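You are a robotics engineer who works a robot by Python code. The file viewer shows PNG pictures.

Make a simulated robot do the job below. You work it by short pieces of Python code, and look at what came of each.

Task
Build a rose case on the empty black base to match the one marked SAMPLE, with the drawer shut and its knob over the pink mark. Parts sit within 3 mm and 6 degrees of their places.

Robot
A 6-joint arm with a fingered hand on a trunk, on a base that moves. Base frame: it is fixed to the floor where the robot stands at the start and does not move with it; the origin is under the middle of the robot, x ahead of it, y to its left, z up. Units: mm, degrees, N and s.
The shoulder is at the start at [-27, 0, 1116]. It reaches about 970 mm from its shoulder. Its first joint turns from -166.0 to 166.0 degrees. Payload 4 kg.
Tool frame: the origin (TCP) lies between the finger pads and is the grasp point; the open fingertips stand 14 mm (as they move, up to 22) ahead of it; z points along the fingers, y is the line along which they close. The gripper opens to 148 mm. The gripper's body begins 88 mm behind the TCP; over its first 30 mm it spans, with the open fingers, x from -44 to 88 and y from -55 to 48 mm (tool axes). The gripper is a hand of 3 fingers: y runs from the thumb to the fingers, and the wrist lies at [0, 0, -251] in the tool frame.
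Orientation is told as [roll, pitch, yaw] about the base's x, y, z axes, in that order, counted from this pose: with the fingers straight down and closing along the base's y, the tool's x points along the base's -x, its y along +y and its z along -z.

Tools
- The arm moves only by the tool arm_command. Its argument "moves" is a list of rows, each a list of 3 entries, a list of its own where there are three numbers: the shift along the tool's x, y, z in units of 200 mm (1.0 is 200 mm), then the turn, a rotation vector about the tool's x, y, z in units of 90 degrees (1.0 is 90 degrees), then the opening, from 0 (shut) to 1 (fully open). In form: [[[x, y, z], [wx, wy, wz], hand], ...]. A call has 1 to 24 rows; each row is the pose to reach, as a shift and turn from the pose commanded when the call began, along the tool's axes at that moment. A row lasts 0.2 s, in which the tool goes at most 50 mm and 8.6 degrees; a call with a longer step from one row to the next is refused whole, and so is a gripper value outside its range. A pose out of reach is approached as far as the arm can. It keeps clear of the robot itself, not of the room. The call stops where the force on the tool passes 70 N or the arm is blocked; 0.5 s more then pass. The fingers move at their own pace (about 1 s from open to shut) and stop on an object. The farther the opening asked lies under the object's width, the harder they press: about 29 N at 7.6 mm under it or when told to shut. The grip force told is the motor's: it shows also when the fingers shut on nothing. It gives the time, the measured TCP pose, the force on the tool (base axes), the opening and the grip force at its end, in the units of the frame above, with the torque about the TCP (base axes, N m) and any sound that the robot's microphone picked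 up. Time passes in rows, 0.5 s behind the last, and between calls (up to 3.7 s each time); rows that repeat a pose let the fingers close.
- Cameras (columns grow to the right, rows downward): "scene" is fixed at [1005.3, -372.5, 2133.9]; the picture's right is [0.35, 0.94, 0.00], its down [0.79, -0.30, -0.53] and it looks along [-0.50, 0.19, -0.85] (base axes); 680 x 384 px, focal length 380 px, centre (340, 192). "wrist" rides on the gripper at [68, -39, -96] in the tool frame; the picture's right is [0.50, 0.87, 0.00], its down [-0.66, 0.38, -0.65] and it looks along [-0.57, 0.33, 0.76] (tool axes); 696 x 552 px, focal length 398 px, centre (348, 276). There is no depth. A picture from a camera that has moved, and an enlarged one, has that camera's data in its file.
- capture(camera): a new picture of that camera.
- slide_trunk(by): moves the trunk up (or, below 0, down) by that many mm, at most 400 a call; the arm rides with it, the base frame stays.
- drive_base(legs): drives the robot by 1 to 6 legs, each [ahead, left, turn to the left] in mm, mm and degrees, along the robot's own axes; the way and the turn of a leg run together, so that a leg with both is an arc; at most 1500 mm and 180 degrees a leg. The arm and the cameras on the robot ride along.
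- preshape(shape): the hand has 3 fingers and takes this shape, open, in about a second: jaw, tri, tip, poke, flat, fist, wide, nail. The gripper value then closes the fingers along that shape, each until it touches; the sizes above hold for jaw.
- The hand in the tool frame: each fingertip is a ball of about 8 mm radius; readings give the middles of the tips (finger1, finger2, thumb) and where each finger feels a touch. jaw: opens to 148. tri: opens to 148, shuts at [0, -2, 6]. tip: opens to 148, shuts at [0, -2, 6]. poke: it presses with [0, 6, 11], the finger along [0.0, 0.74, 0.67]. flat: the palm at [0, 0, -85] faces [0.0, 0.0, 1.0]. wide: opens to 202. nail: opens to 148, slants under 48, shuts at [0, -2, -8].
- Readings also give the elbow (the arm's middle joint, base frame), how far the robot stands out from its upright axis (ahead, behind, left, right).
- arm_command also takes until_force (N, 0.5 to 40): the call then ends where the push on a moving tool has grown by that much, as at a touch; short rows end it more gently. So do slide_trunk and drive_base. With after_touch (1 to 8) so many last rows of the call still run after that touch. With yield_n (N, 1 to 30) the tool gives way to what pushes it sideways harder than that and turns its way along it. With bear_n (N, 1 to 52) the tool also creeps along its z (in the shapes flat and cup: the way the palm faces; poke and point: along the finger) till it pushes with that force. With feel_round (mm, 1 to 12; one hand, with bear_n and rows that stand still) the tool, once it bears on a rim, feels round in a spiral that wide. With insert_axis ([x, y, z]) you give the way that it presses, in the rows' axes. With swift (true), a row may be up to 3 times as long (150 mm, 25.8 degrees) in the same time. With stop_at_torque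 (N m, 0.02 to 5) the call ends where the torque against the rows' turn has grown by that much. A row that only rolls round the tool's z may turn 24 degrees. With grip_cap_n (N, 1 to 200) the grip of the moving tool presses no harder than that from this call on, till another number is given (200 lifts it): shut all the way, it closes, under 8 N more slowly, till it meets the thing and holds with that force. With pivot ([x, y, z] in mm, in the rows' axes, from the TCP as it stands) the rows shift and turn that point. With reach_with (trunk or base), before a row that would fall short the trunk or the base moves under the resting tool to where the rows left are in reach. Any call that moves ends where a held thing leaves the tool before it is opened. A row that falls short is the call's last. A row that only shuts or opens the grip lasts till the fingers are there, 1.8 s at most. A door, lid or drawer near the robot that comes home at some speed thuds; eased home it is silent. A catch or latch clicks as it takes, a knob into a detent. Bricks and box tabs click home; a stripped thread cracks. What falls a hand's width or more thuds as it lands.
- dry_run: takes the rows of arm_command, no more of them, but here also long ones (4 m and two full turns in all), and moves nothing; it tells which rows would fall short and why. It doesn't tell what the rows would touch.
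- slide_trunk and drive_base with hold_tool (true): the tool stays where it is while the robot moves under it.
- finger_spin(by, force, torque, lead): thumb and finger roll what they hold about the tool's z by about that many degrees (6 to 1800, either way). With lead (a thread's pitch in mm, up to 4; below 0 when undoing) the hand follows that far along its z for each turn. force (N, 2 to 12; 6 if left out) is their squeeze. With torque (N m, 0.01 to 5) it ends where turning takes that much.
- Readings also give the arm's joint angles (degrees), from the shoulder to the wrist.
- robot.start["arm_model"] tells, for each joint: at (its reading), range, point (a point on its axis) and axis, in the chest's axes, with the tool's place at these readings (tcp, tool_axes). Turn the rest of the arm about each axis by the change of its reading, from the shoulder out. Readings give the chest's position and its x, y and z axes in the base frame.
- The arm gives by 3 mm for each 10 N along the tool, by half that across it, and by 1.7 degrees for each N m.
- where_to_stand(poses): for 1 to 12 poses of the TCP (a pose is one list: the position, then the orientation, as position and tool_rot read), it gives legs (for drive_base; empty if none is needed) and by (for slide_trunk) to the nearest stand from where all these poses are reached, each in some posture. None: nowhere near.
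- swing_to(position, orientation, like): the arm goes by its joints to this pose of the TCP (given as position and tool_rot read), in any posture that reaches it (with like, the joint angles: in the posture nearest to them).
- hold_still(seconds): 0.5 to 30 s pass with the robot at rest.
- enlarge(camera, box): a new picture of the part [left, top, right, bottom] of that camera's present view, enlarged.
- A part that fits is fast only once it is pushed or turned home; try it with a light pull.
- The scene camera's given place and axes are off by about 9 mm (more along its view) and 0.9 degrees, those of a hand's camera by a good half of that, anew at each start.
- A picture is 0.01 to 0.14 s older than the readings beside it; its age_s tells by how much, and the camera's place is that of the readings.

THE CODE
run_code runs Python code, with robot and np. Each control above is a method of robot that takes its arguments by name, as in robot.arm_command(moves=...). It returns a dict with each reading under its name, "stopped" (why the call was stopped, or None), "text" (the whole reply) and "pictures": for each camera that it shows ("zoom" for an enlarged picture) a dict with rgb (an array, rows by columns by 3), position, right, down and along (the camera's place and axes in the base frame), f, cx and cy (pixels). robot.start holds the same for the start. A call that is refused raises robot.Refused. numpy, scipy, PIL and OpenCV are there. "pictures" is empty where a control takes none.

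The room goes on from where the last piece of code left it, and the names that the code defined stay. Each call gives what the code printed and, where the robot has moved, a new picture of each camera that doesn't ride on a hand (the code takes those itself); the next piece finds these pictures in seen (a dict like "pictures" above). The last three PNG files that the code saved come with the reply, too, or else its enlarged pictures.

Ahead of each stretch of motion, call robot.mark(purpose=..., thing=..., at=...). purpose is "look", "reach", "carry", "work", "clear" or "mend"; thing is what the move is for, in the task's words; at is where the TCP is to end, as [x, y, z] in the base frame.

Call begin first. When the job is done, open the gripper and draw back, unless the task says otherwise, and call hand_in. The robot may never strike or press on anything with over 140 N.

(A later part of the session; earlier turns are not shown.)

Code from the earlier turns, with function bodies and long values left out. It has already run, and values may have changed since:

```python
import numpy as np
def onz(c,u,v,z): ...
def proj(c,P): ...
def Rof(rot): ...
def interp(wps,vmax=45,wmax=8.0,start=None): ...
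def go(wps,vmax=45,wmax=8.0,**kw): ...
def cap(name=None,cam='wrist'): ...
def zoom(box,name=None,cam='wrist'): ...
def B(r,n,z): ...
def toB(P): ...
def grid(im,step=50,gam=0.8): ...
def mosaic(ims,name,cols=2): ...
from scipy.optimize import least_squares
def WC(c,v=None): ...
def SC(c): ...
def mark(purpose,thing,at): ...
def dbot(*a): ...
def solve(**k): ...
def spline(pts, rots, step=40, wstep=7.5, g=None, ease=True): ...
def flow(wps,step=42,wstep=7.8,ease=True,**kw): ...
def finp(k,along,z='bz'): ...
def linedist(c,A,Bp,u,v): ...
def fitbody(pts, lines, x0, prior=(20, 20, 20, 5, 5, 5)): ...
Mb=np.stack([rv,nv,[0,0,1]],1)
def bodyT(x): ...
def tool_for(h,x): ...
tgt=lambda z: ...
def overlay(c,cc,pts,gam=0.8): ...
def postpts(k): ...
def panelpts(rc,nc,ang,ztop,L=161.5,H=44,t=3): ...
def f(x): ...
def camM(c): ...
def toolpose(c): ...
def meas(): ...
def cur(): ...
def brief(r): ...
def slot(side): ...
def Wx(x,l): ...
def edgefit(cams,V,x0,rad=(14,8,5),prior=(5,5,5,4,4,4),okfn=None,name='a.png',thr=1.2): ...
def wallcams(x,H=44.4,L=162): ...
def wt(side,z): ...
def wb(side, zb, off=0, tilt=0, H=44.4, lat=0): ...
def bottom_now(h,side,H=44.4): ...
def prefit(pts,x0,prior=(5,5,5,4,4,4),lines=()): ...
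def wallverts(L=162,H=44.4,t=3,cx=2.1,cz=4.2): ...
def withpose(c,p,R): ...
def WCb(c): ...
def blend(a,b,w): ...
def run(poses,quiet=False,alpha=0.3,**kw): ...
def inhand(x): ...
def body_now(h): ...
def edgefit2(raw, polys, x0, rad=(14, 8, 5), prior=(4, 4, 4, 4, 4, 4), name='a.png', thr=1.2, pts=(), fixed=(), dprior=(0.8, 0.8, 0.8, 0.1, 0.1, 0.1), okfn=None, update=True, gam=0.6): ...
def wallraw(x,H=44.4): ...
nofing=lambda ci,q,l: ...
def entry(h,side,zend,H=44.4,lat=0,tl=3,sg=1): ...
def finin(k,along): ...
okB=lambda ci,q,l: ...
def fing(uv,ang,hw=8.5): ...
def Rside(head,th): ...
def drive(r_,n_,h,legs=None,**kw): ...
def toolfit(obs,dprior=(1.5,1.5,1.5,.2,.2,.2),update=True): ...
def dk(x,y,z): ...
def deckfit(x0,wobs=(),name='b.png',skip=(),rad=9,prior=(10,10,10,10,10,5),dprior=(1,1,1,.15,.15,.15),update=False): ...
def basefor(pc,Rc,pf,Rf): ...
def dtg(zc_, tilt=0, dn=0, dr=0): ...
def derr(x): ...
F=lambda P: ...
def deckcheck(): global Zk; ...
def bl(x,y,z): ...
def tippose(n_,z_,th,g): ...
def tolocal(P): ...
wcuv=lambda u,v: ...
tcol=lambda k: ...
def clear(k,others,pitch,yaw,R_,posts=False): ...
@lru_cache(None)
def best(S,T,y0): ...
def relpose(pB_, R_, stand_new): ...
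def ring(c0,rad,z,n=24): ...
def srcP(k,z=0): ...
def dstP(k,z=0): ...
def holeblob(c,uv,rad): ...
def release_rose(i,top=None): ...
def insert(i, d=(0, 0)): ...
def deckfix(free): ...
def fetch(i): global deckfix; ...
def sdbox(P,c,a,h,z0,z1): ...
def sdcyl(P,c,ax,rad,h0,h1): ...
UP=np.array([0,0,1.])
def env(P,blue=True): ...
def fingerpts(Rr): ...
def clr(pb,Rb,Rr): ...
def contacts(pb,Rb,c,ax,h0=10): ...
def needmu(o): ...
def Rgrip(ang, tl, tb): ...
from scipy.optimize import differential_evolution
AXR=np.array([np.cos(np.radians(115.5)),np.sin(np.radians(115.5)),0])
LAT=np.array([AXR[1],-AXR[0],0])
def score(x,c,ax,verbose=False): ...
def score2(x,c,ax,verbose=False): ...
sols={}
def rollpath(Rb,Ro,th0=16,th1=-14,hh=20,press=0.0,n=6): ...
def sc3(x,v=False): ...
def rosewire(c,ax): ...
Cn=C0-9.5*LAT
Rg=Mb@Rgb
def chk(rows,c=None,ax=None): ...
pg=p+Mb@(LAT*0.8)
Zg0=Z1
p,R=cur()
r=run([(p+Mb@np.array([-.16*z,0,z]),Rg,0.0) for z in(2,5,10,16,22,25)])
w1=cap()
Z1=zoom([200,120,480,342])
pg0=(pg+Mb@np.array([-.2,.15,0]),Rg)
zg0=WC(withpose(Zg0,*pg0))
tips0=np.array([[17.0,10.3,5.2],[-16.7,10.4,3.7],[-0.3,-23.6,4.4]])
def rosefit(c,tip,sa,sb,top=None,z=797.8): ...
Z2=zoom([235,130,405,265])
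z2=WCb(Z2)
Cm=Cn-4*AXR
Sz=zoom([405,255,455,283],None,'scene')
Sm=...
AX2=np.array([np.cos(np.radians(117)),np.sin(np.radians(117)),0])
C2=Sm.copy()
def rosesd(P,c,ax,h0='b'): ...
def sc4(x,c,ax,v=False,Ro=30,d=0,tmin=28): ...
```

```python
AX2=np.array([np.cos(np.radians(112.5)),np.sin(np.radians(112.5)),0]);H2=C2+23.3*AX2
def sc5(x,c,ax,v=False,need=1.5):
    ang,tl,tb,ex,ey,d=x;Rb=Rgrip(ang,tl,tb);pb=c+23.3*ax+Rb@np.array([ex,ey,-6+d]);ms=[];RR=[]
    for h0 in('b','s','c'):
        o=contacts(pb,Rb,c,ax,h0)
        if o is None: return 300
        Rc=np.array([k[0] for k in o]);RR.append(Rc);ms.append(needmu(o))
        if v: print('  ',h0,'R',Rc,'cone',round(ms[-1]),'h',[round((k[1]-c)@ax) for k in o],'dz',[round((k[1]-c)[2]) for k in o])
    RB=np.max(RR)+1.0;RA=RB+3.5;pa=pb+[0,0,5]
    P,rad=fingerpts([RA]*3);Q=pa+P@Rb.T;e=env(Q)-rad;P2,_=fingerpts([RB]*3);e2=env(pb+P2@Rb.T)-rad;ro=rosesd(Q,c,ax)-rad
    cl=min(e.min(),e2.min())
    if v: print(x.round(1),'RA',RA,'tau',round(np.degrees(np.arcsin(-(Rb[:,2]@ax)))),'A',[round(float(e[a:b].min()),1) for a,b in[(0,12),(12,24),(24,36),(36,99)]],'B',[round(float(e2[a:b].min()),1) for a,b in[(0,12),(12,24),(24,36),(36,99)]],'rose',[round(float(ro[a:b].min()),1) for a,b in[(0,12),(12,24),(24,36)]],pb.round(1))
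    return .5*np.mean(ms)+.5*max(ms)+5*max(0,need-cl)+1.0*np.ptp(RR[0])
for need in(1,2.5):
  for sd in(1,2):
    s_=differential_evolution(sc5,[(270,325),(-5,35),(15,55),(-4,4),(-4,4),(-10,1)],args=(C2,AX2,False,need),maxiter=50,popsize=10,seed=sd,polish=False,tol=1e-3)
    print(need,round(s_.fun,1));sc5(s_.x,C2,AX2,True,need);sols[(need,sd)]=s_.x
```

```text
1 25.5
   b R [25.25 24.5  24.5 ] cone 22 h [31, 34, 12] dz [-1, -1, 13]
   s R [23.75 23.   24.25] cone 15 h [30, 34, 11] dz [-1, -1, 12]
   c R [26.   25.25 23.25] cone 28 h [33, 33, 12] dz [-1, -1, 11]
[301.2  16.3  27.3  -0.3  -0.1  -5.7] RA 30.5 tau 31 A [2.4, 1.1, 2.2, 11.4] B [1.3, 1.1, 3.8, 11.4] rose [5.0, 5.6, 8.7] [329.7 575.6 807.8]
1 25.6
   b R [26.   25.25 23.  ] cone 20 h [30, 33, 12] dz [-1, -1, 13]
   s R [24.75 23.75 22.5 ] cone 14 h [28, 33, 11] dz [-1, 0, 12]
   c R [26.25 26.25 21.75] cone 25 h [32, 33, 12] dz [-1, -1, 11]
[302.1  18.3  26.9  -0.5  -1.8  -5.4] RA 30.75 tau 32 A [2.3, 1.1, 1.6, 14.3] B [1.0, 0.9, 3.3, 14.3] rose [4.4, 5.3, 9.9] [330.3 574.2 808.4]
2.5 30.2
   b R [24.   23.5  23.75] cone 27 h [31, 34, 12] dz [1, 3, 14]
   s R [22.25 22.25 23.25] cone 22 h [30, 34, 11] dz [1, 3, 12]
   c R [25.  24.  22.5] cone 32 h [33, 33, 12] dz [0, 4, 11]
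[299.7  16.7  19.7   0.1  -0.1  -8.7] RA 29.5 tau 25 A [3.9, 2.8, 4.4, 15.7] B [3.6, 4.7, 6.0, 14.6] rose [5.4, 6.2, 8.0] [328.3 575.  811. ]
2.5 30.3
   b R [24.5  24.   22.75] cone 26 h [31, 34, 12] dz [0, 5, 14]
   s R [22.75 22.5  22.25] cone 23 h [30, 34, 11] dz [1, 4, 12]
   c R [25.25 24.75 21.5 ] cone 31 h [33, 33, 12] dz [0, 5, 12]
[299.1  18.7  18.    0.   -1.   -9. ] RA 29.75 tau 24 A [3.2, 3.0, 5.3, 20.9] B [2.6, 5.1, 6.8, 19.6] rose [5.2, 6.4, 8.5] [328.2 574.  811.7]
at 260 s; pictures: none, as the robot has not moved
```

```python
_env=env
def env(P,blue=True):
    d=_env(P,blue)
    lid=sdbox(P,(210,800),-1.5,(92,92),700,808)
    a=np.radians(30);q=P-np.array([318,716,782.]);u_=q[...,1]*np.sin(a)+q[...,2]*np.cos(a);w_=q[...,1]*np.cos(a)-q[...,2]*np.sin(a)
    Q=np.stack([np.maximum(-q[...,0],0),np.maximum(u_-320,0),np.maximum(-w_,0)],-1);post_=np.linalg.norm(Q,axis=-1)
    return np.minimum(np.minimum(d,lid),post_)
xg=np.array([301,16.5,24,-.2,-.3,-6.8]);sc5(xg,C2,AX2,True)
Rgb=Rgrip(*xg[:3]);pgb=H2+Rgb@np.array([xg[3],xg[4],-6+xg[5]])
P,rad=fingerpts([24.5]*3)
for dn in range(0,101,10):
    print(dn,[[round(float((env(pgb+[dr,dn,0]+P@Rgb.T)-rad)[a:b].min()),1) for a,b in[(0,12),(12,24),(24,36),(36,99)]] for dr in(0,2,4)])
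for dn in(70,85):
    c=C2+[2,dn,0]
    s_=differential_evolution(sc5,[(270,325),(-5,45),(15,55),(-4,4),(-4,4),(-10,2)],args=(c,AX2,False,1.0),maxiter=50,popsize=10,seed=1,polish=False,tol=1e-3)
    print(dn,round(s_.fun,1));sc5(s_.x,c,AX2,True)
```

```text
b R [25.   24.25 24.  ] cone 24 h [31, 34, 12] dz [0, 1, 13]
   s R [23.5  22.75 23.75] cone 17 h [30, 34, 11] dz [0, 1, 12]
   c R [25.75 24.75 23.  ] cone 66 h [33, 33, 7] dz [-1, 1, 9]
[301.   16.5  24.   -0.2  -0.3  -6.8] RA 30.25 tau 28 A [3.0, 1.8, 2.5, 12.4] B [2.2, 2.7, 4.2, 12.2] rose [5.1, 5.9, 8.5] [329.3 575.2 809.1]
0 [[4.1, 3.9, 5.3, 12.2], [5.6, 2.2, 3.4, 10.2], [7.2, 0.7, 1.4, 8.2]]
10 [[4.0, 4.1, 5.7, 12.5], [5.4, 2.4, 3.7, 10.5], [7.0, 0.9, 1.7, 8.5]]
20 [[3.8, 4.4, 6.0, 13.9], [5.2, 2.6, 4.0, 12.1], [6.8, 1.0, 2.1, 10.2]]
30 [[3.6, 4.6, 6.4, 18.5], [5.0, 2.8, 4.4, 16.6], [6.6, 1.2, 2.4, 14.6]]
40 [[3.4, 4.8, 6.7, 20.4], [4.8, 3.0, 4.7, 18.5], [6.4, 1.4, 2.7, 16.7]]
50 [[5.3, 6.8, 7.0, 25.1], [6.5, 5.3, 5.1, 23.5], [7.4, 3.9, 3.1, 21.9]]
60 [[5.5, 9.1, 7.4, 31.7], [6.4, 9.1, 5.4, 30.3], [7.4, 9.1, 3.4, 29.1]]
70 [[5.4, 9.1, 7.6, 38.0], [6.2, 9.1, 5.6, 37.4], [7.3, 9.1, 3.6, 36.9]]
80 [[5.3, 9.1, 7.9, 29.8], [6.1, 9.1, 5.9, 29.1], [7.2, 9.1, 3.9, 28.5]]
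90 [[5.2, 7.6, 10.5, 21.8], [6.0, 7.6, 8.8, 21.0], [7.0, 7.6, 7.1, 20.3]]
100 [[5.1, -1.1, 16.7, 14.4], [5.9, -1.1, 15.4, 13.3], [6.9, -1.1, 14.2, 12.3]]
70 12.0
   b R [25.25 25.25 25.25] cone 12 h [32, 32, 13] dz [-3, -4, 15]
   s R [23.75 23.75 24.  ] cone 13 h [31, 31, 14] dz [-2, -4, 14]
   c R [26.5  26.5  25.25] cone 9 h [33, 33, 15] dz [-3, -5, 16]
[294.3  14.6  41.6   0.   -0.3  -4.8] RA 31.0 tau 44 A [3.6, 4.6, 7.1, 3.3] B [1.1, 1.0, 8.2, 1.6] rose [5.0, 4.4, 9.7] [332.1 647.1 805.8]
85 16.0
   b R [26.25 25.75 23.5 ] cone 13 h [31, 32, 13] dz [-3, -2, 15]
   s R [24.75 24.25 22.5 ] cone 13 h [30, 31, 13] dz [-2, -2, 13]
   c R [27.   27.   23.25] cone 13 h [33, 33, 15] dz [-3, -3, 16]
[295.4  17.9  37.8  -0.2  -2.   -4.9] RA 31.5 tau 42 A [3.5, 1.0, 8.3, 3.2] B [1.0, 1.3, 10.1, 1.2] rose [4.6, 4.9, 11.8] [332.3 660.6 807.3]
at 260 s; pictures: none, as the robot has not moved
```

```python
for dr,dn in[(8,72),(12,76),(16,78)]:
    c=C2+[dr,dn,0]
    s_=differential_evolution(sc5,[(270,325),(-5,45),(15,55),(-4,4),(-4,4),(-10,2)],args=(c,AX2,False,1.0),maxiter=50,popsize=10,seed=1,polish=False,tol=1e-3)
    print(dr,dn,round(s_.fun,1));sc5(s_.x,c,AX2,True);sols[(dr,dn)]=s_.x
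xg=np.array([301,16.5,25,-.2,-.1,-6.8]);Rgb=Rgrip(*xg[:3]);Rg=Mb@Rgb;pgb=H2+Rgb@np.array([xg[3],xg[4],-6+xg[5]])
p,R=cur();gA=(30.5-8)/74
rows=[(p+[0,0,1],R,.2),(p+[0,0,1],R,gA)]+interp([(Mb@(pgb+[-1.5,2,12]),Rg,gA)],5,3,start=(p,R,gA))
o=chk(rows+[(Mb@(pgb+[0,0,5]),Rg,gA)],C2,AX2)
assert min(k[0] for k in o)>1
mark('mend','red rose',Mb@pgb);r=run(rows,quiet=True);r=go([(Mb@(pgb+[0,0,5]),Rg,gA)],vmax=3,until_force=3);print(r['fingertips'])
def rosewire(c,ax):
    l=np.cross(ax,UP);l=l/np.linalg.norm(l) if np.linalg.norm(l)>1e-3 else np.array([1.,0,0]);u=np.cross(l,ax);P=[]
    for h,rad,n in[(-12,3.7,8),(0,8.6,12),(7,11.5,12),(24,18,20),(36,16,20)]:
        P+=[Mb@(c+h*ax+rad*(np.cos(a)*l+np.sin(a)*u)) for a in np.linspace(0,2*np.pi,n,endpoint=False)]
    return P
w1=cap();c1=WCb(w1);Z1=zoom([200,120,480,342]);z1=WCb(Z1)
mosaic([overlay(w1,c1,rosewire(C2,AX2),.7),overlay(Z1,z1,rosewire(C2,AX2),.6)],'a.png')
Sz=zoom([405,255,455,283],None,'scene');overlay(Sz,SC(Sz),rosewire(C2,AX2),.7).save('b.png')
```

```text
8 72 11.4
   b R [25.5  25.25 25.25] cone 11 h [31, 32, 13] dz [-3, -4, 15]
   s R [24.   23.75 24.  ] cone 11 h [30, 31, 13] dz [-3, -4, 14]
   c R [26.5  26.5  25.25] cone 11 h [33, 33, 15] dz [-4, -5, 16]
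[296.1  17.9  41.3  -0.2  -0.4  -4.2] RA 31.0 tau 45 A [3.7, 4.7, 1.5, 3.1] B [1.0, 1.0, 2.7, 1.7] rose [4.5, 4.5, 9.7] [338.  648.7 805.3]
12 76 13.2
   b R [25.25 25.25 25.25] cone 13 h [32, 32, 13] dz [-4, -3, 15]
   s R [23.5  23.5  24.25] cone 13 h [31, 31, 13] dz [-3, -2, 14]
   c R [26.5  26.5  25.25] cone 13 h [33, 33, 15] dz [-4, -3, 16]
[291.7  18.1  38.1   0.   -0.1  -5.1] RA 31.0 tau 42 A [3.9, 7.9, 1.1, 3.3] B [1.0, 4.0, 2.1, 1.1] rose [4.8, 5.1, 9.5] [341.4 652.9 806.1]
16 78 16.0
   b R [25.75 26.5  23.25] cone 12 h [32, 31, 13] dz [-4, -1, 15]
   s R [24.   25.   22.25] cone 13 h [31, 30, 13] dz [-4, 0, 13]
   c R [27.   27.25 23.  ] cone 12 h [33, 33, 15] dz [-5, -1, 16]
[286.4  19.   38.    0.5  -2.2  -4.9] RA 31.75 tau 42 A [2.9, 11.1, 1.0, 3.6] B [1.0, 6.9, 1.7, 1.1] rose [4.8, 5.0, 12.2] [345.1 653.1 807.3]
[(8.1, 7.0), (5.0, 11.3), (4.7, 11.0), (4.3, 11.6), (3.9, 10.4), (3.2, 8.2), (1.6, 5.4)]
  track err [ 0.78  1.34 -0.23] [0.13 0.09 0.16]
t 263.5 B [329.5 576.5 813.4] rot [-29.8, -1.1, -18.5] F [ 0.7 -0.2 -0.1] T [ 0.01  0.02 -0.01] w 44.4 ff 0.1 J [6.3, 49.2, 0.0, 86.6, -20.6, 61.3, -24.0] 
[[25.6, 14.9, 5.4], [-25.6, 14.7, 6.7], [0.4, -29.8, 5.8]]
at 263 s; pictures: scene, a.png, b.png
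```

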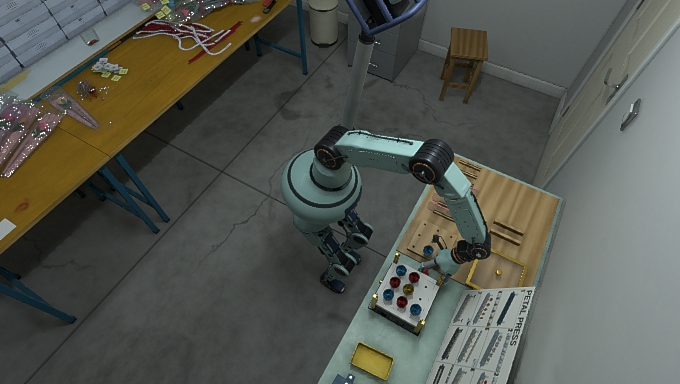

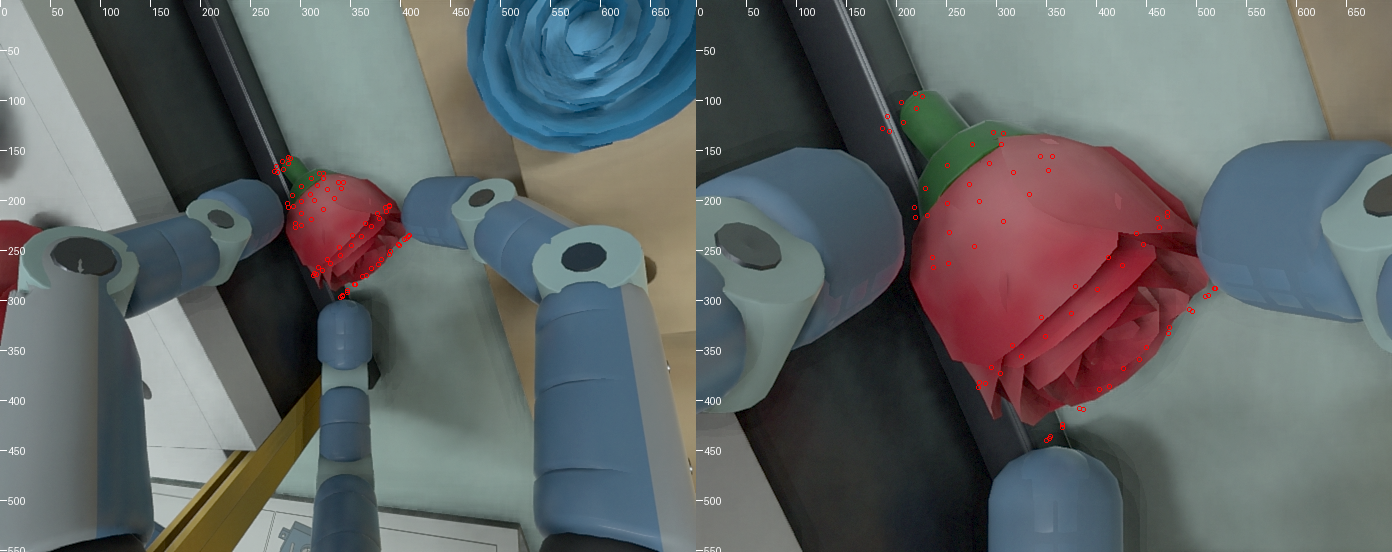

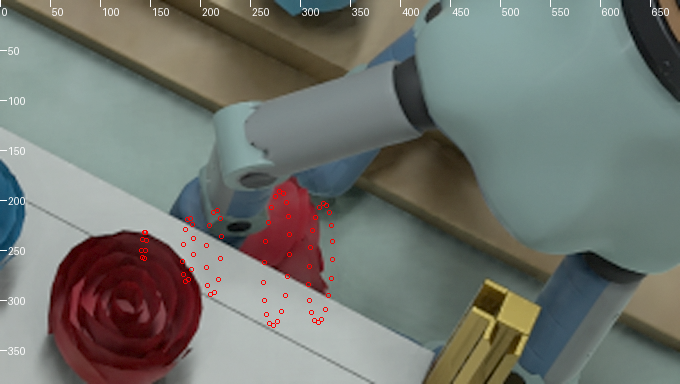

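```python
pg=Mb@(pgb+[-.8,-1.5,-.3]);p,R=cur()
r=run([(p+(pg-p)*s_,Rg,g) for s_,g in[(.3,.28),(.6,.262),(1,.25),(1,.25)]],until_force=3)
if not r['stopped']:
    r=run([(pg,Rg,g) for g in(.2,.1,0,0,0,0)],grip_cap_n=8)
def touches(r):
    if not r.get('touch'): print('no touch');return
    for f,t in zip(r['fingertips'],r['touch']):
        if t: d=np.array(t)-f;print(f,t,'outward angle',round(np.degrees(np.arcsin(d[2]/np.linalg.norm(d)))))
touches(r)
w1=cap();c1=WCb(w1);Z1=zoom([200,120,480,342]);z1=WCb(Z1);Zg1=Z1
mosaic([overlay(w1,c1,rosewire(C2,AX2),.7),overlay(Z1,z1,rosewire(C2,AX2),.6)],'a.png')
```

```text
track err [-0.04  0.81 -0.  ] [0.12 0.11 0.15]
t 264.8 B [328.  574.3 809.1] rot [-29.8, -1.1, -18.5] F [0.1 0.7 2.1] T [-0.05  0.05 -0.01] w 36.7 ff 4.5 J [6.2, 49.5, 0.0, 86.8, -20.6, 60.8, -23.7] 
    {'touch': [[16.7, 9.4, 8.9], [-15.4, 8.1, 7.5], [0.1, -20.6, 6.1]]}
  track err [-0.2   0.95 -0.16] [0.18 0.03 0.08]
t 266.2 B [327.9 574.5 809. ] rot [-29.8, -1.3, -18.6] F [-0.3  0.6  2. ] T [-0.01  0.02 -0.01] w 37.2 ff 8.3 J [6.2, 49.5, 0.0, 86.8, -20.6, 60.8, -23.7] 
    {'touch': [[16.7, 7.7, 8.1], [-14.4, 7.1, 7.0], [-0.6, -20.5, 6.3]]}
[21.0, 12.3, 5.2] [16.7, 7.7, 8.1] outward angle 25
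[-18.1, 11.2, 4.2] [-14.4, 7.1, 7.0] outward angle 27
[0.1, -26.1, 5.3] [-0.6, -20.5, 6.3] outward angle 10
at 266 s; pictures: scene, a.png
```

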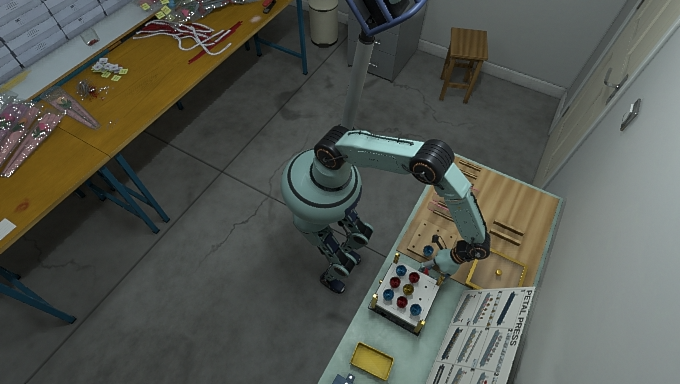

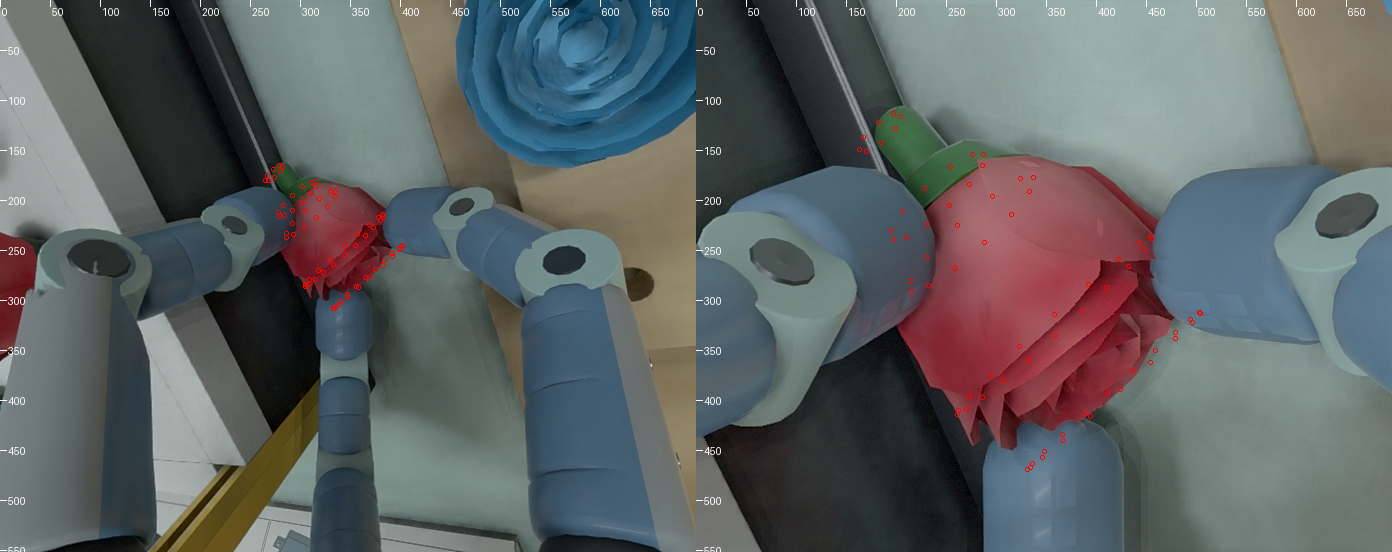

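```python
p,R=cur();path=[(.3,2,1),(.7,7,2),(1,15,2.2),(1.3,25,2.2),(1.5,36,2.2),(1.8,47,2.2),(2.5,57,2.2),(4,66,2.2),(6,71,2.2),(7,73,2.2)]
rows=[(pg+Mb@np.array(d),Rg,0.0) for d in path];chk([(a,b,.225) for a,b,_ in rows])
mark('mend','red rose',rows[-1][0]);r=run(rows,until_force=8);touches(r)
w1=cap();c1=WCb(w1);Z1=zoom([200,120,480,342]);z1=WCb(Z1)
mosaic([grid(Zg1['rgb'],gam=.6),grid(Z1['rgb'],gam=.6)],'a.png');grid(w1['rgb']).save('b.png')
```

```text
[(3.9, None), (4.7, None), (4.7, None), (4.7, None), (4.7, None), (5.0, None), (5.5, None), (4.3, None), (2.5, None), (1.5, None)]
t 268.1 B [329.8 592.9 810.8] rot [-30.3, -1.2, -18.8] F [ 0.4 -1.9  5.6] T [-0.08 -0.02  0.  ] w 35.3 ff 5.0 J [6.1, 51.6, 0.0, 81.3, -20.0, 64.6, -24.8] STOP stopped in row 5: the force on the tool changed by as much as was asked; the commanded pose now lies on the row's line, as far along as the tool got
    {'touch': [[17.6, 5.4, 10.2], None, [1.1, -19.8, 7.4]]}
[18.3, 10.4, 4.3] [17.6, 5.4, 10.2] outward angle 49
[-0.5, -25.1, 5.4] [1.1, -19.8, 7.4] outward angle 20
at 268 s; pictures: scene, a.png, b.png
```

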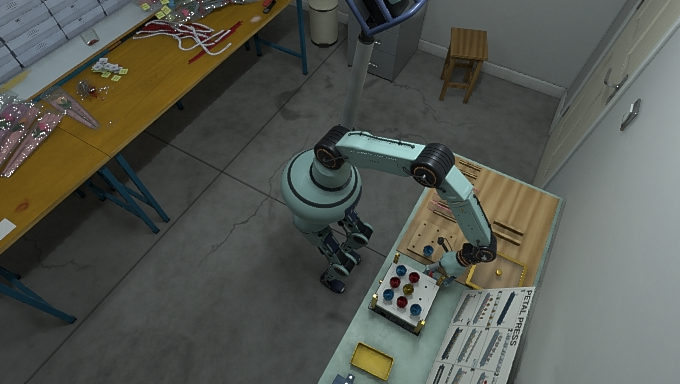

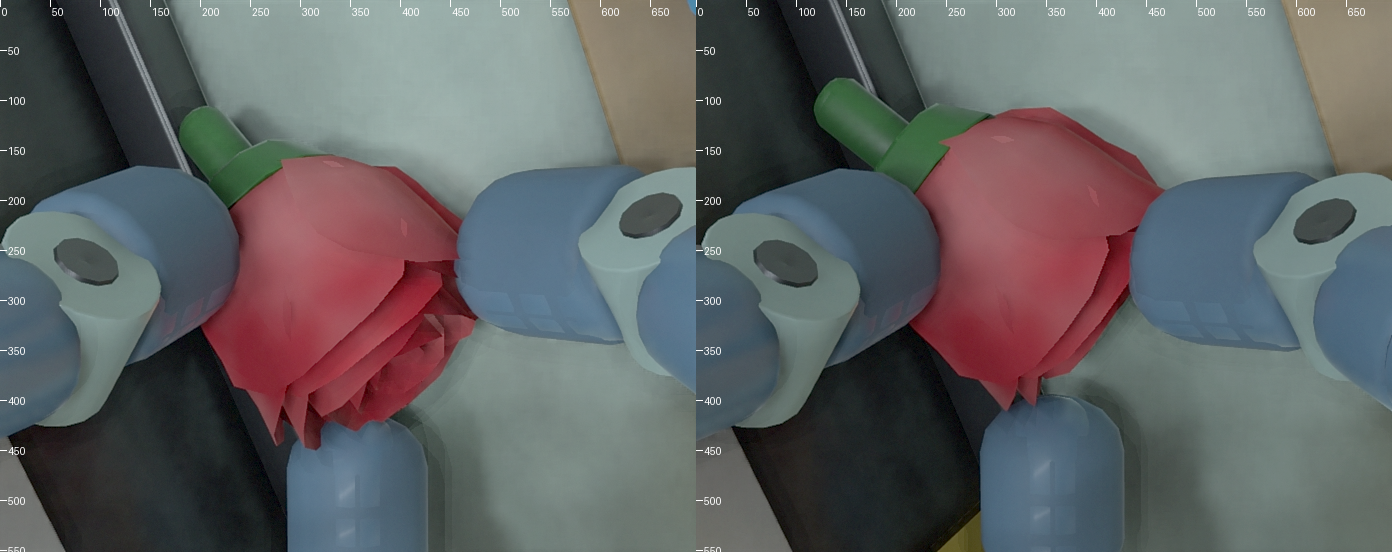

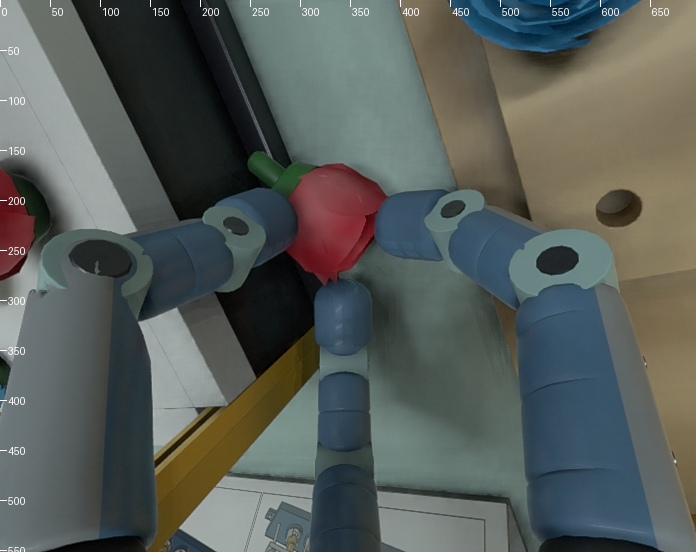

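```python
p,R=cur();mark('mend','red rose',p)
r=run([(p,Rg,g) for g in(.25,.27,.29,.30)]);touches(r)
w1=cap();c1=WCb(w1);Z1=zoom([200,120,480,342]);z1=WCb(Z1);C3=C2+[1,14,0]
mosaic([overlay(Z1,z1,rosewire(C3,AX2),.6),grid(Z1['rgb'],gam=.6)],'a.png')
Sz=zoom([405,255,455,283],None,'scene');overlay(Sz,SC(Sz),rosewire(C3,AX2),.7).save('b.png')
```

```text
track err [-1.36  1.5  -0.81] [ 0.05 -0.   -0.01]
t 270.8 B [329.  594.8 810.1] rot [-29.9, -1.2, -18.7] F [-0.1  0.2  0.7] T [ 0.   -0.04  0.02] w 43.5 ff 0.1 J [6.1, 51.6, 0.0, 81.5, -19.9, 63.9, -24.8] 
no touch
at 271 s; pictures: scene, a.png, b.png
```

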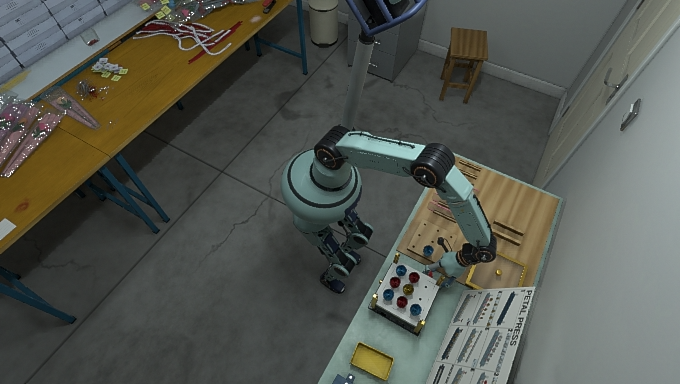

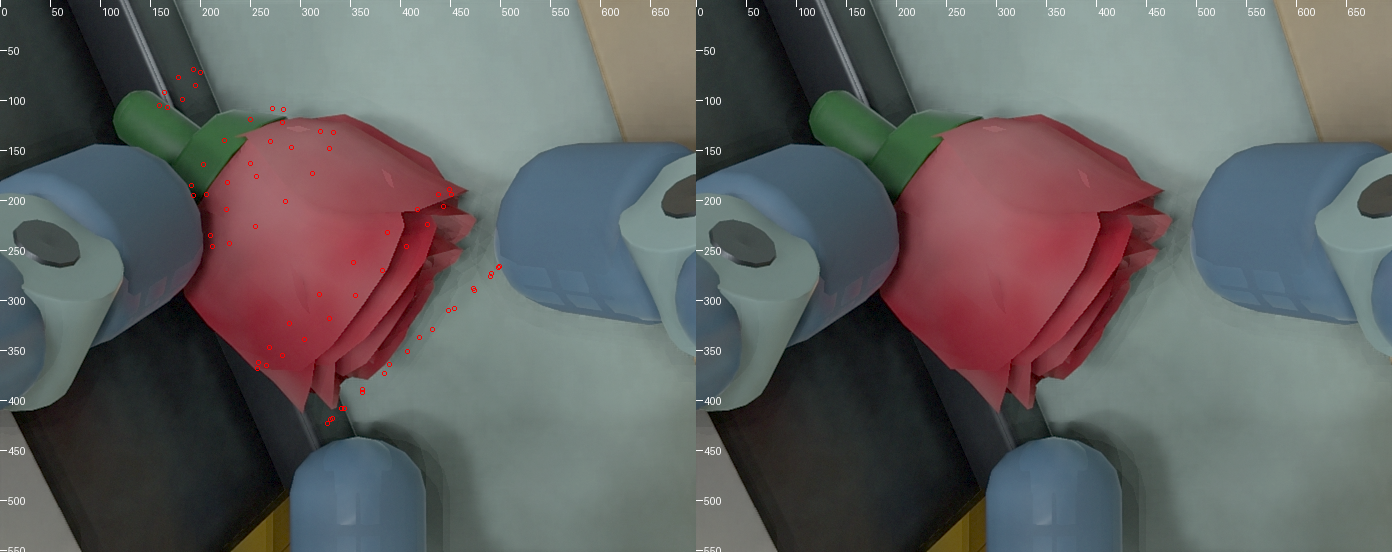

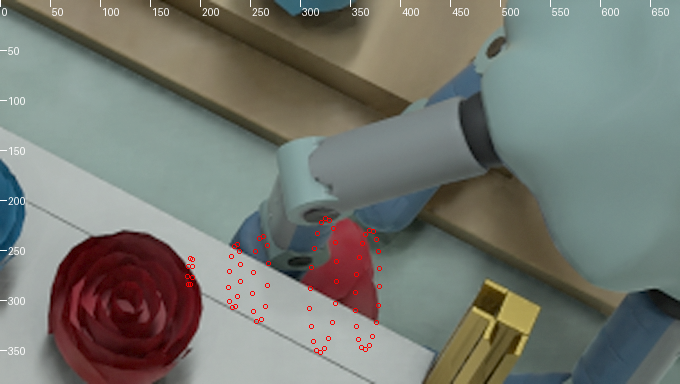

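```python
def axv(y,p): y,p=np.radians([y,p]);return np.array([np.cos(y)*np.cos(p),np.sin(y)*np.cos(p),np.sin(p)])
def f(x,pitch=None):
    ax=axv(x[2],x[3] if pitch is None else pitch);H=np.array([x[0],x[1],797.8]);c=H-23.3*ax
    return np.r_[proj(z1,Mb@(c-11.3*ax))-(133,111),(proj(z1,Mb@(c+35*ax))-(386,296))*.4]
for pt in(None,0,-10,-20,10):
    s_=least_squares(f,[331,584,120,0],args=(pt,));print(pt,s_.x.round(1),s_.fun.round(1))
ims=[];sms=[]
for pt in(0,-15):
    x=least_squares(f,[331,584,120,0],args=(pt,)).x;ax=axv(x[2],pt);c=np.array([x[0],x[1],797.8])-23.3*ax
    ims.append(overlay(Z1,z1,rosewire(c,ax),.6));sms.append(overlay(Sz,SC(Sz),rosewire(c,ax),.7))
mosaic(ims,'a.png');mosaic(sms,'b.png')
```

```text
None [336.4 578.8 126.6   1.4] [-0.  0.  0.  0.]
0 [336.1 579.1 125.9   0. ] [-0.6 -0.2  1.2  0.7]
-10 [334.8 581.2 120.2   0. ] [-3.4 -1.6  7.1  5.4]
-20 [334.5 582.5 113.    0. ] [-3.8 -2.4  8.2  8.5]
10 [338.5 576.7 130.1   0. ] [ 4.8  1.3 -9.2 -4.2]
at 271 s; pictures: a.png, b.png
```

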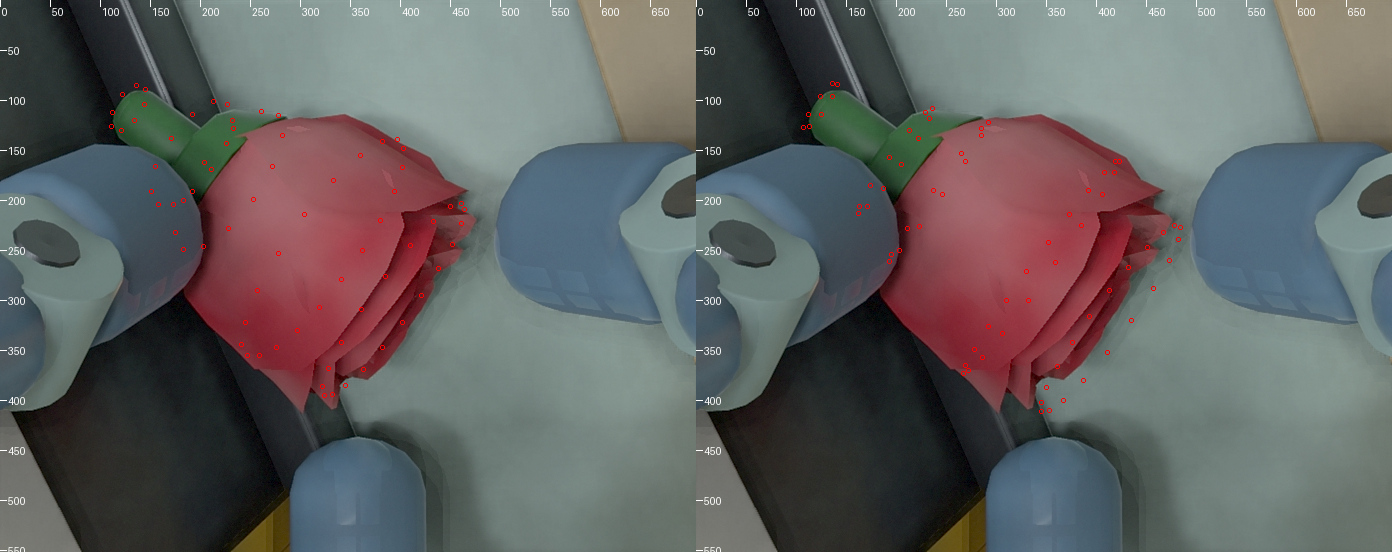

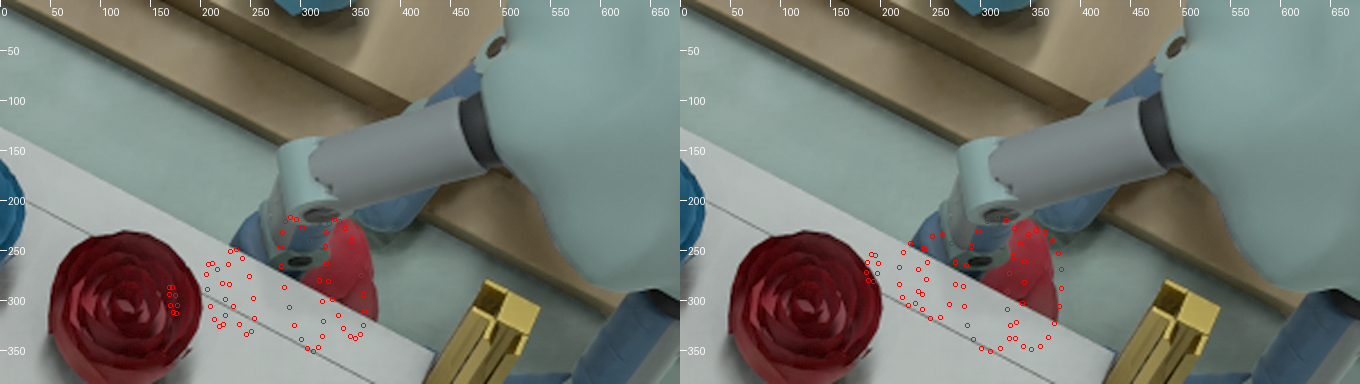

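```python
H3=np.array([335.5,580.2,797.8]);AX3=axv(125,0);C3=H3-23.3*AX3
def posefit(c,tip,top,x0):
    def f(x):
        ax=axv(x[2],x[3]);cc=np.array([x[0],x[1],797.8])-23.3*ax
        return np.r_[proj(c,Mb@(cc-11.3*ax))-tip,(proj(c,Mb@(cc+35*ax))-top)*.4,x[3]/3]
    x=least_squares(f,x0).x;ax=axv(x[2],x[3]);return np.array([x[0],x[1],797.8])-23.3*ax,ax,x
p2=B(328.0,574.2,809.0);R2_=Rof([-29.8,-1.25,-18.55]);zg1=WC(withpose(Zg1,p2,R2_))
p1=B(324.6,584.5,812.5);R1_=Rof([-21.6,2.0,-20.8]);zg0=WC(withpose(Zg0,p1,R1_))
ims=[]
for Z_,c,p_,R_,tip,top,tips,tch in[(Zg0,zg0,p1,R1_,(137,132),(392,312),tips0,[[16.0,6.1,11.3],[-14.0,5.0,9.0],[-0.2,-18.6,7.8]]),(Zg1,zg1,p2,R2_,(203,128),(372,345),[[21.0,12.3,5.2],[-18.1,11.2,4.2],[0.1,-26.1,5.3]],[[16.7,8.5,8.5],[-14.9,7.6,7.2],[-0.3,-20.5,6.2]])]:
    cc,ax,x=posefit(c,tip,top,[331,575,115,0]);print(x.round(1));ims.append(overlay(Z_,c,rosewire(cc,ax),.6))
    for a,b in zip(tips,tch):
        o=[]
        for t in(a,b):
            d=toB(p_+R_@np.array(t))-cc;h=d@ax;o+=[round(h,1),round(np.linalg.norm(d-h*ax),1),round(d[2],1)]
        print('  ball h,rad,dz',o[:3],'touch',o[3:])
mosaic(ims,'a.png')
```

```text
[328.7 573.  125.    9.2]
  ball h,rad,dz [np.float64(45.3), np.float64(13.5), np.float64(10.4)] touch [np.float64(38.5), np.float64(12.9), np.float64(6.3)]
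  ball h,rad,dz [np.float64(42.5), np.float64(20.8), np.float64(10.6)] touch [np.float64(35.5), np.float64(17.1), np.float64(7.7)]
  ball h,rad,dz [np.float64(14.9), np.float64(21.0), np.float64(23.0)] touch [np.float64(17.4), np.float64(15.5), np.float64(18.0)]
[334.4 564.1 122.2  20.7]
  ball h,rad,dz [np.float64(42.3), np.float64(21.8), np.float64(8.4)] touch [np.float64(37.4), np.float64(17.5), np.float64(7.5)]
  ball h,rad,dz [np.float64(42.2), np.float64(19.0), np.float64(10.6)] touch [np.float64(37.7), np.float64(15.6), np.float64(9.7)]
  ball h,rad,dz [np.float64(17.8), np.float64(23.0), np.float64(27.8)] touch [np.float64(20.6), np.float64(18.1), np.float64(24.3)]
at 271 s; pictures: a.png
```

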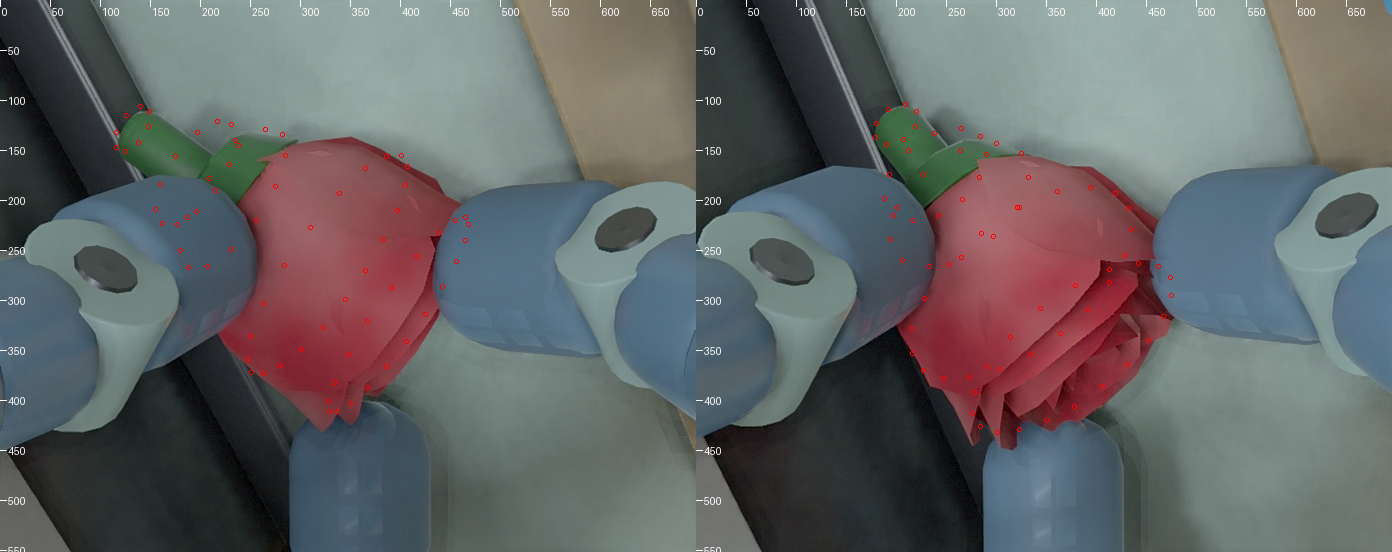

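```python
def rosesd(P,c,ax,h0='b'):
    o=[sdcyl(P,c,ax,3.7,-12,0),sdcyl(P,c,ax,9.5,0,10)]
    if h0=='s': o.append(sdcyl(P,c,ax,16.2-4,10.5+4,34.5-4)-4)
    elif h0=='c': o.append(sdcyl(P,c,ax,16.2,12.5,33))
    else: o.append(sdcyl(P,c,ax,16.2,10.5,34))
    return np.min(o,0)
_fp=fingerpts
def fingerpts(Rr):
    P,rad=_fp(Rr);rad=rad.copy();rad[:36]=np.minimum(rad[:36],9);return P,rad
for sh in(0,3,6):
    c=C3+sh*np.array([-np.cos(np.radians(35)),-np.sin(np.radians(35)),0])
    s_=differential_evolution(sc5,[(280,335),(-5,45),(10,55),(-4,4),(-4,4),(-10,2)],args=(c,AX3,False,0.7),maxiter=60,popsize=10,seed=1,polish=False,tol=1e-3)
    print(sh,round(s_.fun,1));sc5(s_.x,c,AX3,True);sols[('s',sh)]=s_.x
```

```text
0 14.7
   b R [27.5 27.5 24.5] cone 6 h [34, 34, 11] dz [-2, 1, 16]
   s R [26.75 26.75 22.75] cone 13 h [32, 32, 12] dz [-2, 1, 15]
   c R [27.25 27.25 22.75] cone 12 h [33, 33, 13] dz [-2, 1, 16]
[303.5  23.3  25.4   0.   -3.2  -6.4] RA 32.0 tau 34 A [1.2, 1.5, 1.6, 21.7] B [0.7, 0.7, 3.2, 21.6] rose [3.8, 4.6, 10.8] [332.1 583.1 809.8]
3 10.7
   b R [27. 27. 27.] cone 5 h [34, 34, 11] dz [-1, -4, 16]
   s R [26.  26.  25.5] cone 11 h [32, 32, 12] dz [-1, -4, 15]
   c R [26.75 26.75 25.5 ] cone 11 h [33, 33, 13] dz [-1, -4, 16]
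[307.5  19.6  33.5  -0.   -0.9  -4.9] RA 31.5 tau 39 A [2.2, 0.6, 0.7, 20.4] B [0.6, 0.9, 2.5, 20.4] rose [4.2, 3.3, 8.0] [330.1 583.8 806.9]
6 8.3
   b R [27.25 27.25 26.  ] cone 6 h [34, 34, 11] dz [0, -5, 16]
   s R [26.5  26.5  24.25] cone 7 h [32, 32, 12] dz [0, -5, 15]
   c R [27.25 27.25 24.5 ] cone 7 h [33, 33, 13] dz [0, -5, 16]
[307.9  17.8  37.1   0.   -2.2  -4.7] RA 31.75 tau 40 A [2.2, 1.1, 1.1, 18.4] B [0.9, 0.7, 3.0, 18.4] rose [4.3, 2.9, 9.4] [328.6 581.8 807.2]
at 271 s; pictures: none, as the robot has not moved
```

```python
xg=sols[('s',3)].copy();xg[4]=-1.3;sh3=3*np.array([-np.cos(np.radians(35)),-np.sin(np.radians(35)),0])
Rgb=Rgrip(*xg[:3]);Rg=Mb@Rgb;pgb=H3+sh3+Rgb@np.array([xg[3],xg[4],-6+xg[5]]);gA=(31.8-8)/74
p,R=cur();rows=interp([(Mb@(pgb+[0,3,6]),Rg,gA),(Mb@(pgb+[0.3,0,4.5]),Rg,gA)],4,2.5)
o=chk(rows,C3,AX3)
assert min(k[0] for k in o)>0
mark('mend','red rose',Mb@pgb);r=run(rows,until_force=3);touches(r);print(r['fingertips'])
w1=cap();c1=WCb(w1);Z1=zoom([200,120,480,342]);z1=WCb(Z1)
mosaic([overlay(w1,c1,rosewire(C3,AX3),.7),overlay(Z1,z1,rosewire(C3,AX3),.6)],'a.png')
Sz=zoom([405,255,455,283],None,'scene');overlay(Sz,SC(Sz),rosewire(C3,AX3),.7).save('b.png')
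```

```text
[(1.4, 1.1), (1.2, 2.8), (1.0, 4.6), (0.9, 5.0), (0.5, 3.5), (-0.1, 1.0)]
Traceback (most recent call last):
  File "code139", line 5, in <module>
    assert min(k[0] for k in o)>0
           ^^^^^^^^^^^^^^^^^^^^^^
AssertionError
at 271 s; pictures: none, as the robot has not moved
```

```python
def parts(pb,Rb,Rr):
    P,rad=fingerpts([Rr]*3);e=env(pb+P@Rb.T)-rad;return [(int(e[a:b].argmin()),round(float(e[a:b].min()),1)) for a,b in[(0,12),(12,24),(24,36)]]
print(parts(pgb+[0.3,0,4.5],Rgb,31.8),parts(pgb,Rgb,28))
xg=np.array([306.5,21.5,32,0,-1.3,-5.0]);sc5(xg,C3+sh3,AX3,True)
Rgb=Rgrip(*xg[:3]);Rg=Mb@Rgb;pgb=H3+sh3+Rgb@np.array([xg[3],xg[4],-6+xg[5]]);gA=(31.5-8)/74
print(parts(pgb+[0,0,4.5],Rgb,31.5),parts(pgb,Rgb,28))
rows=interp([(Mb@(pgb+[0,3,6]),Rg,gA),(Mb@(pgb+[0,0,4.5]),Rg,gA)],4,2.5)
o=chk(rows,C3,AX3)
assert min(k[0] for k in o)>0.3
mark('mend','red rose',Mb@pgb);r=run(rows,until_force=3);touches(r);print(r['fingertips'])
w1=cap();c1=WCb(w1);Z1=zoom([200,120,480,342]);z1=WCb(Z1)
mosaic([overlay(w1,c1,rosewire(C3,AX3),.7),overlay(Z1,z1,rosewire(C3,AX3),.6)],'a.png')
Sz=zoom([405,255,455,283],None,'scene');overlay(Sz,SC(Sz),rosewire(C3,AX3),.7).save('b.png')
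```

```text
[(4, 2.0), (0, -0.1), (3, 0.0)] [(4, 0.9), (1, 0.7), (3, 2.3)]
   b R [27.   27.25 26.75] cone 5 h [34, 34, 11] dz [-2, -3, 16]
   s R [26.25 26.25 25.  ] cone 11 h [32, 32, 12] dz [-2, -3, 15]
   c R [26.75 27.   25.  ] cone 11 h [33, 33, 13] dz [-2, -3, 16]
[306.5  21.5  32.    0.   -1.3  -5. ] RA 31.75 tau 39 A [0.4, 0.7, 2.1, 22.3] B [-0.8, 0.8, 3.9, 22.3] rose [4.1, 3.7, 8.6] [329.8 583.4 807.2]
[(4, 0.1), (0, 0.6), (3, 2.3)] [(4, -0.6), (1, 1.0), (3, 4.0)]
[(1.6, 1.0), (1.6, 2.7), (1.5, 4.5), (1.5, 5.0), (1.4, 3.5), (0.1, 0.8)]
Traceback (most recent call last):
  File "code140", line 9, in <module>
    assert min(k[0] for k in o)>0.3
           ^^^^^^^^^^^^^^^^^^^^^^^^
AssertionError
at 271 s; pictures: none, as the robot has not moved
```

```python
xg=np.array([307,20.0,33,0,-1.1,-5.2])
Rgb=Rgrip(*xg[:3]);Rg=Mb@Rgb;pgb=H3+sh3+Rgb@np.array([xg[3],xg[4],-6+xg[5]]);gA=(31.3-8)/74
print(parts(pgb+[0,0,5.5],Rgb,31.3),parts(pgb,Rgb,27.5))
rows=interp([(Mb@(pgb+[0,3,6.5]),Rg,gA),(Mb@(pgb+[0,0,5.5]),Rg,gA)],4,2.5)
o=chk(rows,C3,AX3)
assert min(k[0] for k in o)>0.3
mark('mend','red rose',Mb@pgb);r=run(rows,until_force=3);touches(r);print(r['fingertips'])
w1=cap();c1=WCb(w1);Z1=zoom([200,120,480,342]);z1=WCb(Z1)
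mosaic([overlay(w1,c1,rosewire(C3,AX3),.7),overlay(Z1,z1,rosewire(C3,AX3),.6)],'a.png')
Sz=zoom([405,255,455,283],None,'scene');overlay(Sz,SC(Sz),rosewire(C3,AX3),.7).save('b.png')
```

```text
[(4, 2.6), (0, 1.0), (3, 1.3)] [(4, 0.9), (1, 1.1), (3, 3.3)]
[(1.6, 1.1), (1.6, 2.8), (1.6, 4.6), (1.6, 4.8), (1.4, 3.3), (1.0, 0.5)]
  track err [-0.76 -0.4  -1.57] [0.44 0.09 0.17]
t 272.3 B [329.9 582.5 810.8] rot [-38.1, 3.4, -14.1] F [ 0.6  0.9 -0.7] T [-0.01 -0.    0.01] w 45.0 ff 0.0 J [4.8, 55.7, 0.0, 76.1, -22.1, 73.5, -29.7] 
no touch
[[26.7, 15.9, 5.9], [-27.1, 14.6, 6.0], [0.2, -31.3, 6.2]]
at 272 s; pictures: scene, a.png, b.png
```

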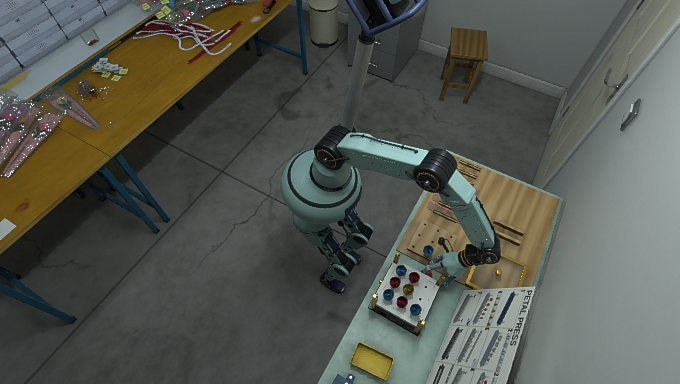

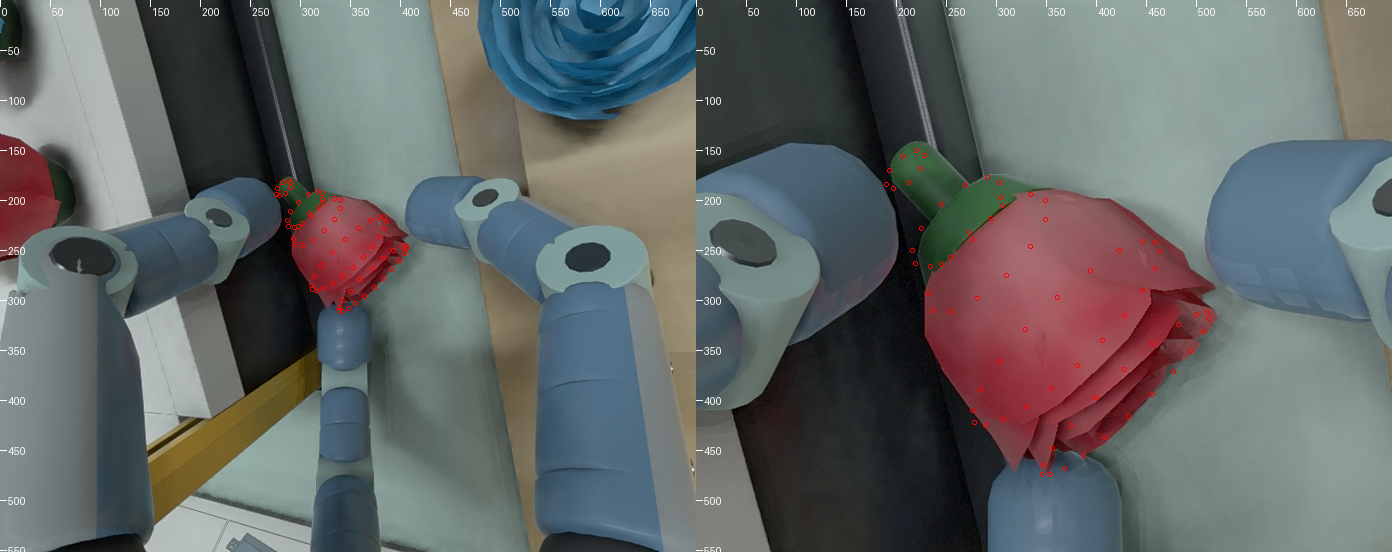

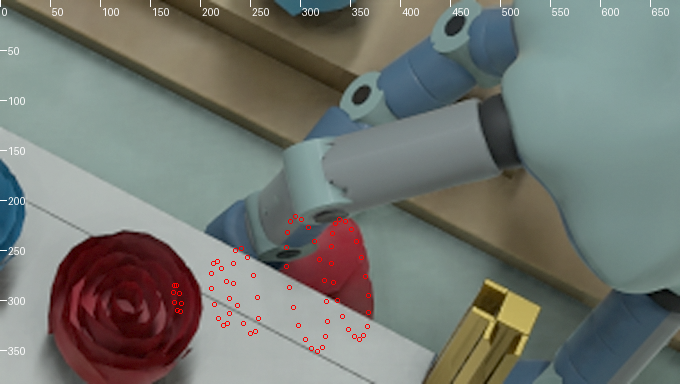

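```python
pg=Mb@(pgb+[0,0,0.3]);p,R=cur()
r=run([(p+(pg-p)*s_,Rg,g) for s_,g in[(.2,.295),(.45,.285),(.75,.28),(1,.275)]],until_force=3);touches(r)
if not r['stopped']:
    r=run([(pg,Rg,g) for g in(.24,.2,.1,0,0,0)],grip_cap_n=8);touches(r)
w1=cap();c1=WCb(w1);Z1=zoom([200,120,480,342]);z1=WCb(Z1);Zg2=Z1;pg2=cur()
mosaic([overlay(w1,c1,rosewire(C3+sh3,AX3),.7),overlay(Z1,z1,rosewire(C3+sh3,AX3),.6)],'a.png')
```

```text
track err [-0.15  0.12 -0.44] [0.42 0.17 0.15]
t 273.4 B [330.  583.7 807.2] rot [-38.0, 3.5, -14.1] F [ 1.2 -0.4  1. ] T [0.05 0.1  0.  ] w 40.8 ff 0.1 J [4.8, 56.2, 0.0, 75.8, -22.0, 73.3, -29.7] 
    {'touch': [[44.6, 28.8, -13.5], None, None]}
[23.1, 12.4, 5.9] [44.6, 28.8, -13.5] outward angle -36
  track err [ 0.03  0.02 -1.3 ] [ 0.02 -0.09  0.15]
t 275.2 B [330.1 583.5 805.9] rot [-38.5, 3.5, -14.1] F [-0.4  0.3  0.4] T [-0.02 -0.02  0.  ] w 37.5 ff 7.5 J [4.7, 56.6, 0.0, 75.2, -22.2, 73.9, -29.6] 
    {'touch': [[15.3, 8.9, 6.3], [-16.9, 9.0, 8.0], [-0.7, -18.1, 6.1]]}
[21.5, 11.9, 4.8] [15.3, 8.9, 6.3] outward angle 12
[-21.1, 11.9, 5.6] [-16.9, 9.0, 8.0] outward angle 25
[-0.3, -24.1, 4.8] [-0.7, -18.1, 6.1] outward angle 12
at 275 s; pictures: scene, a.png
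```

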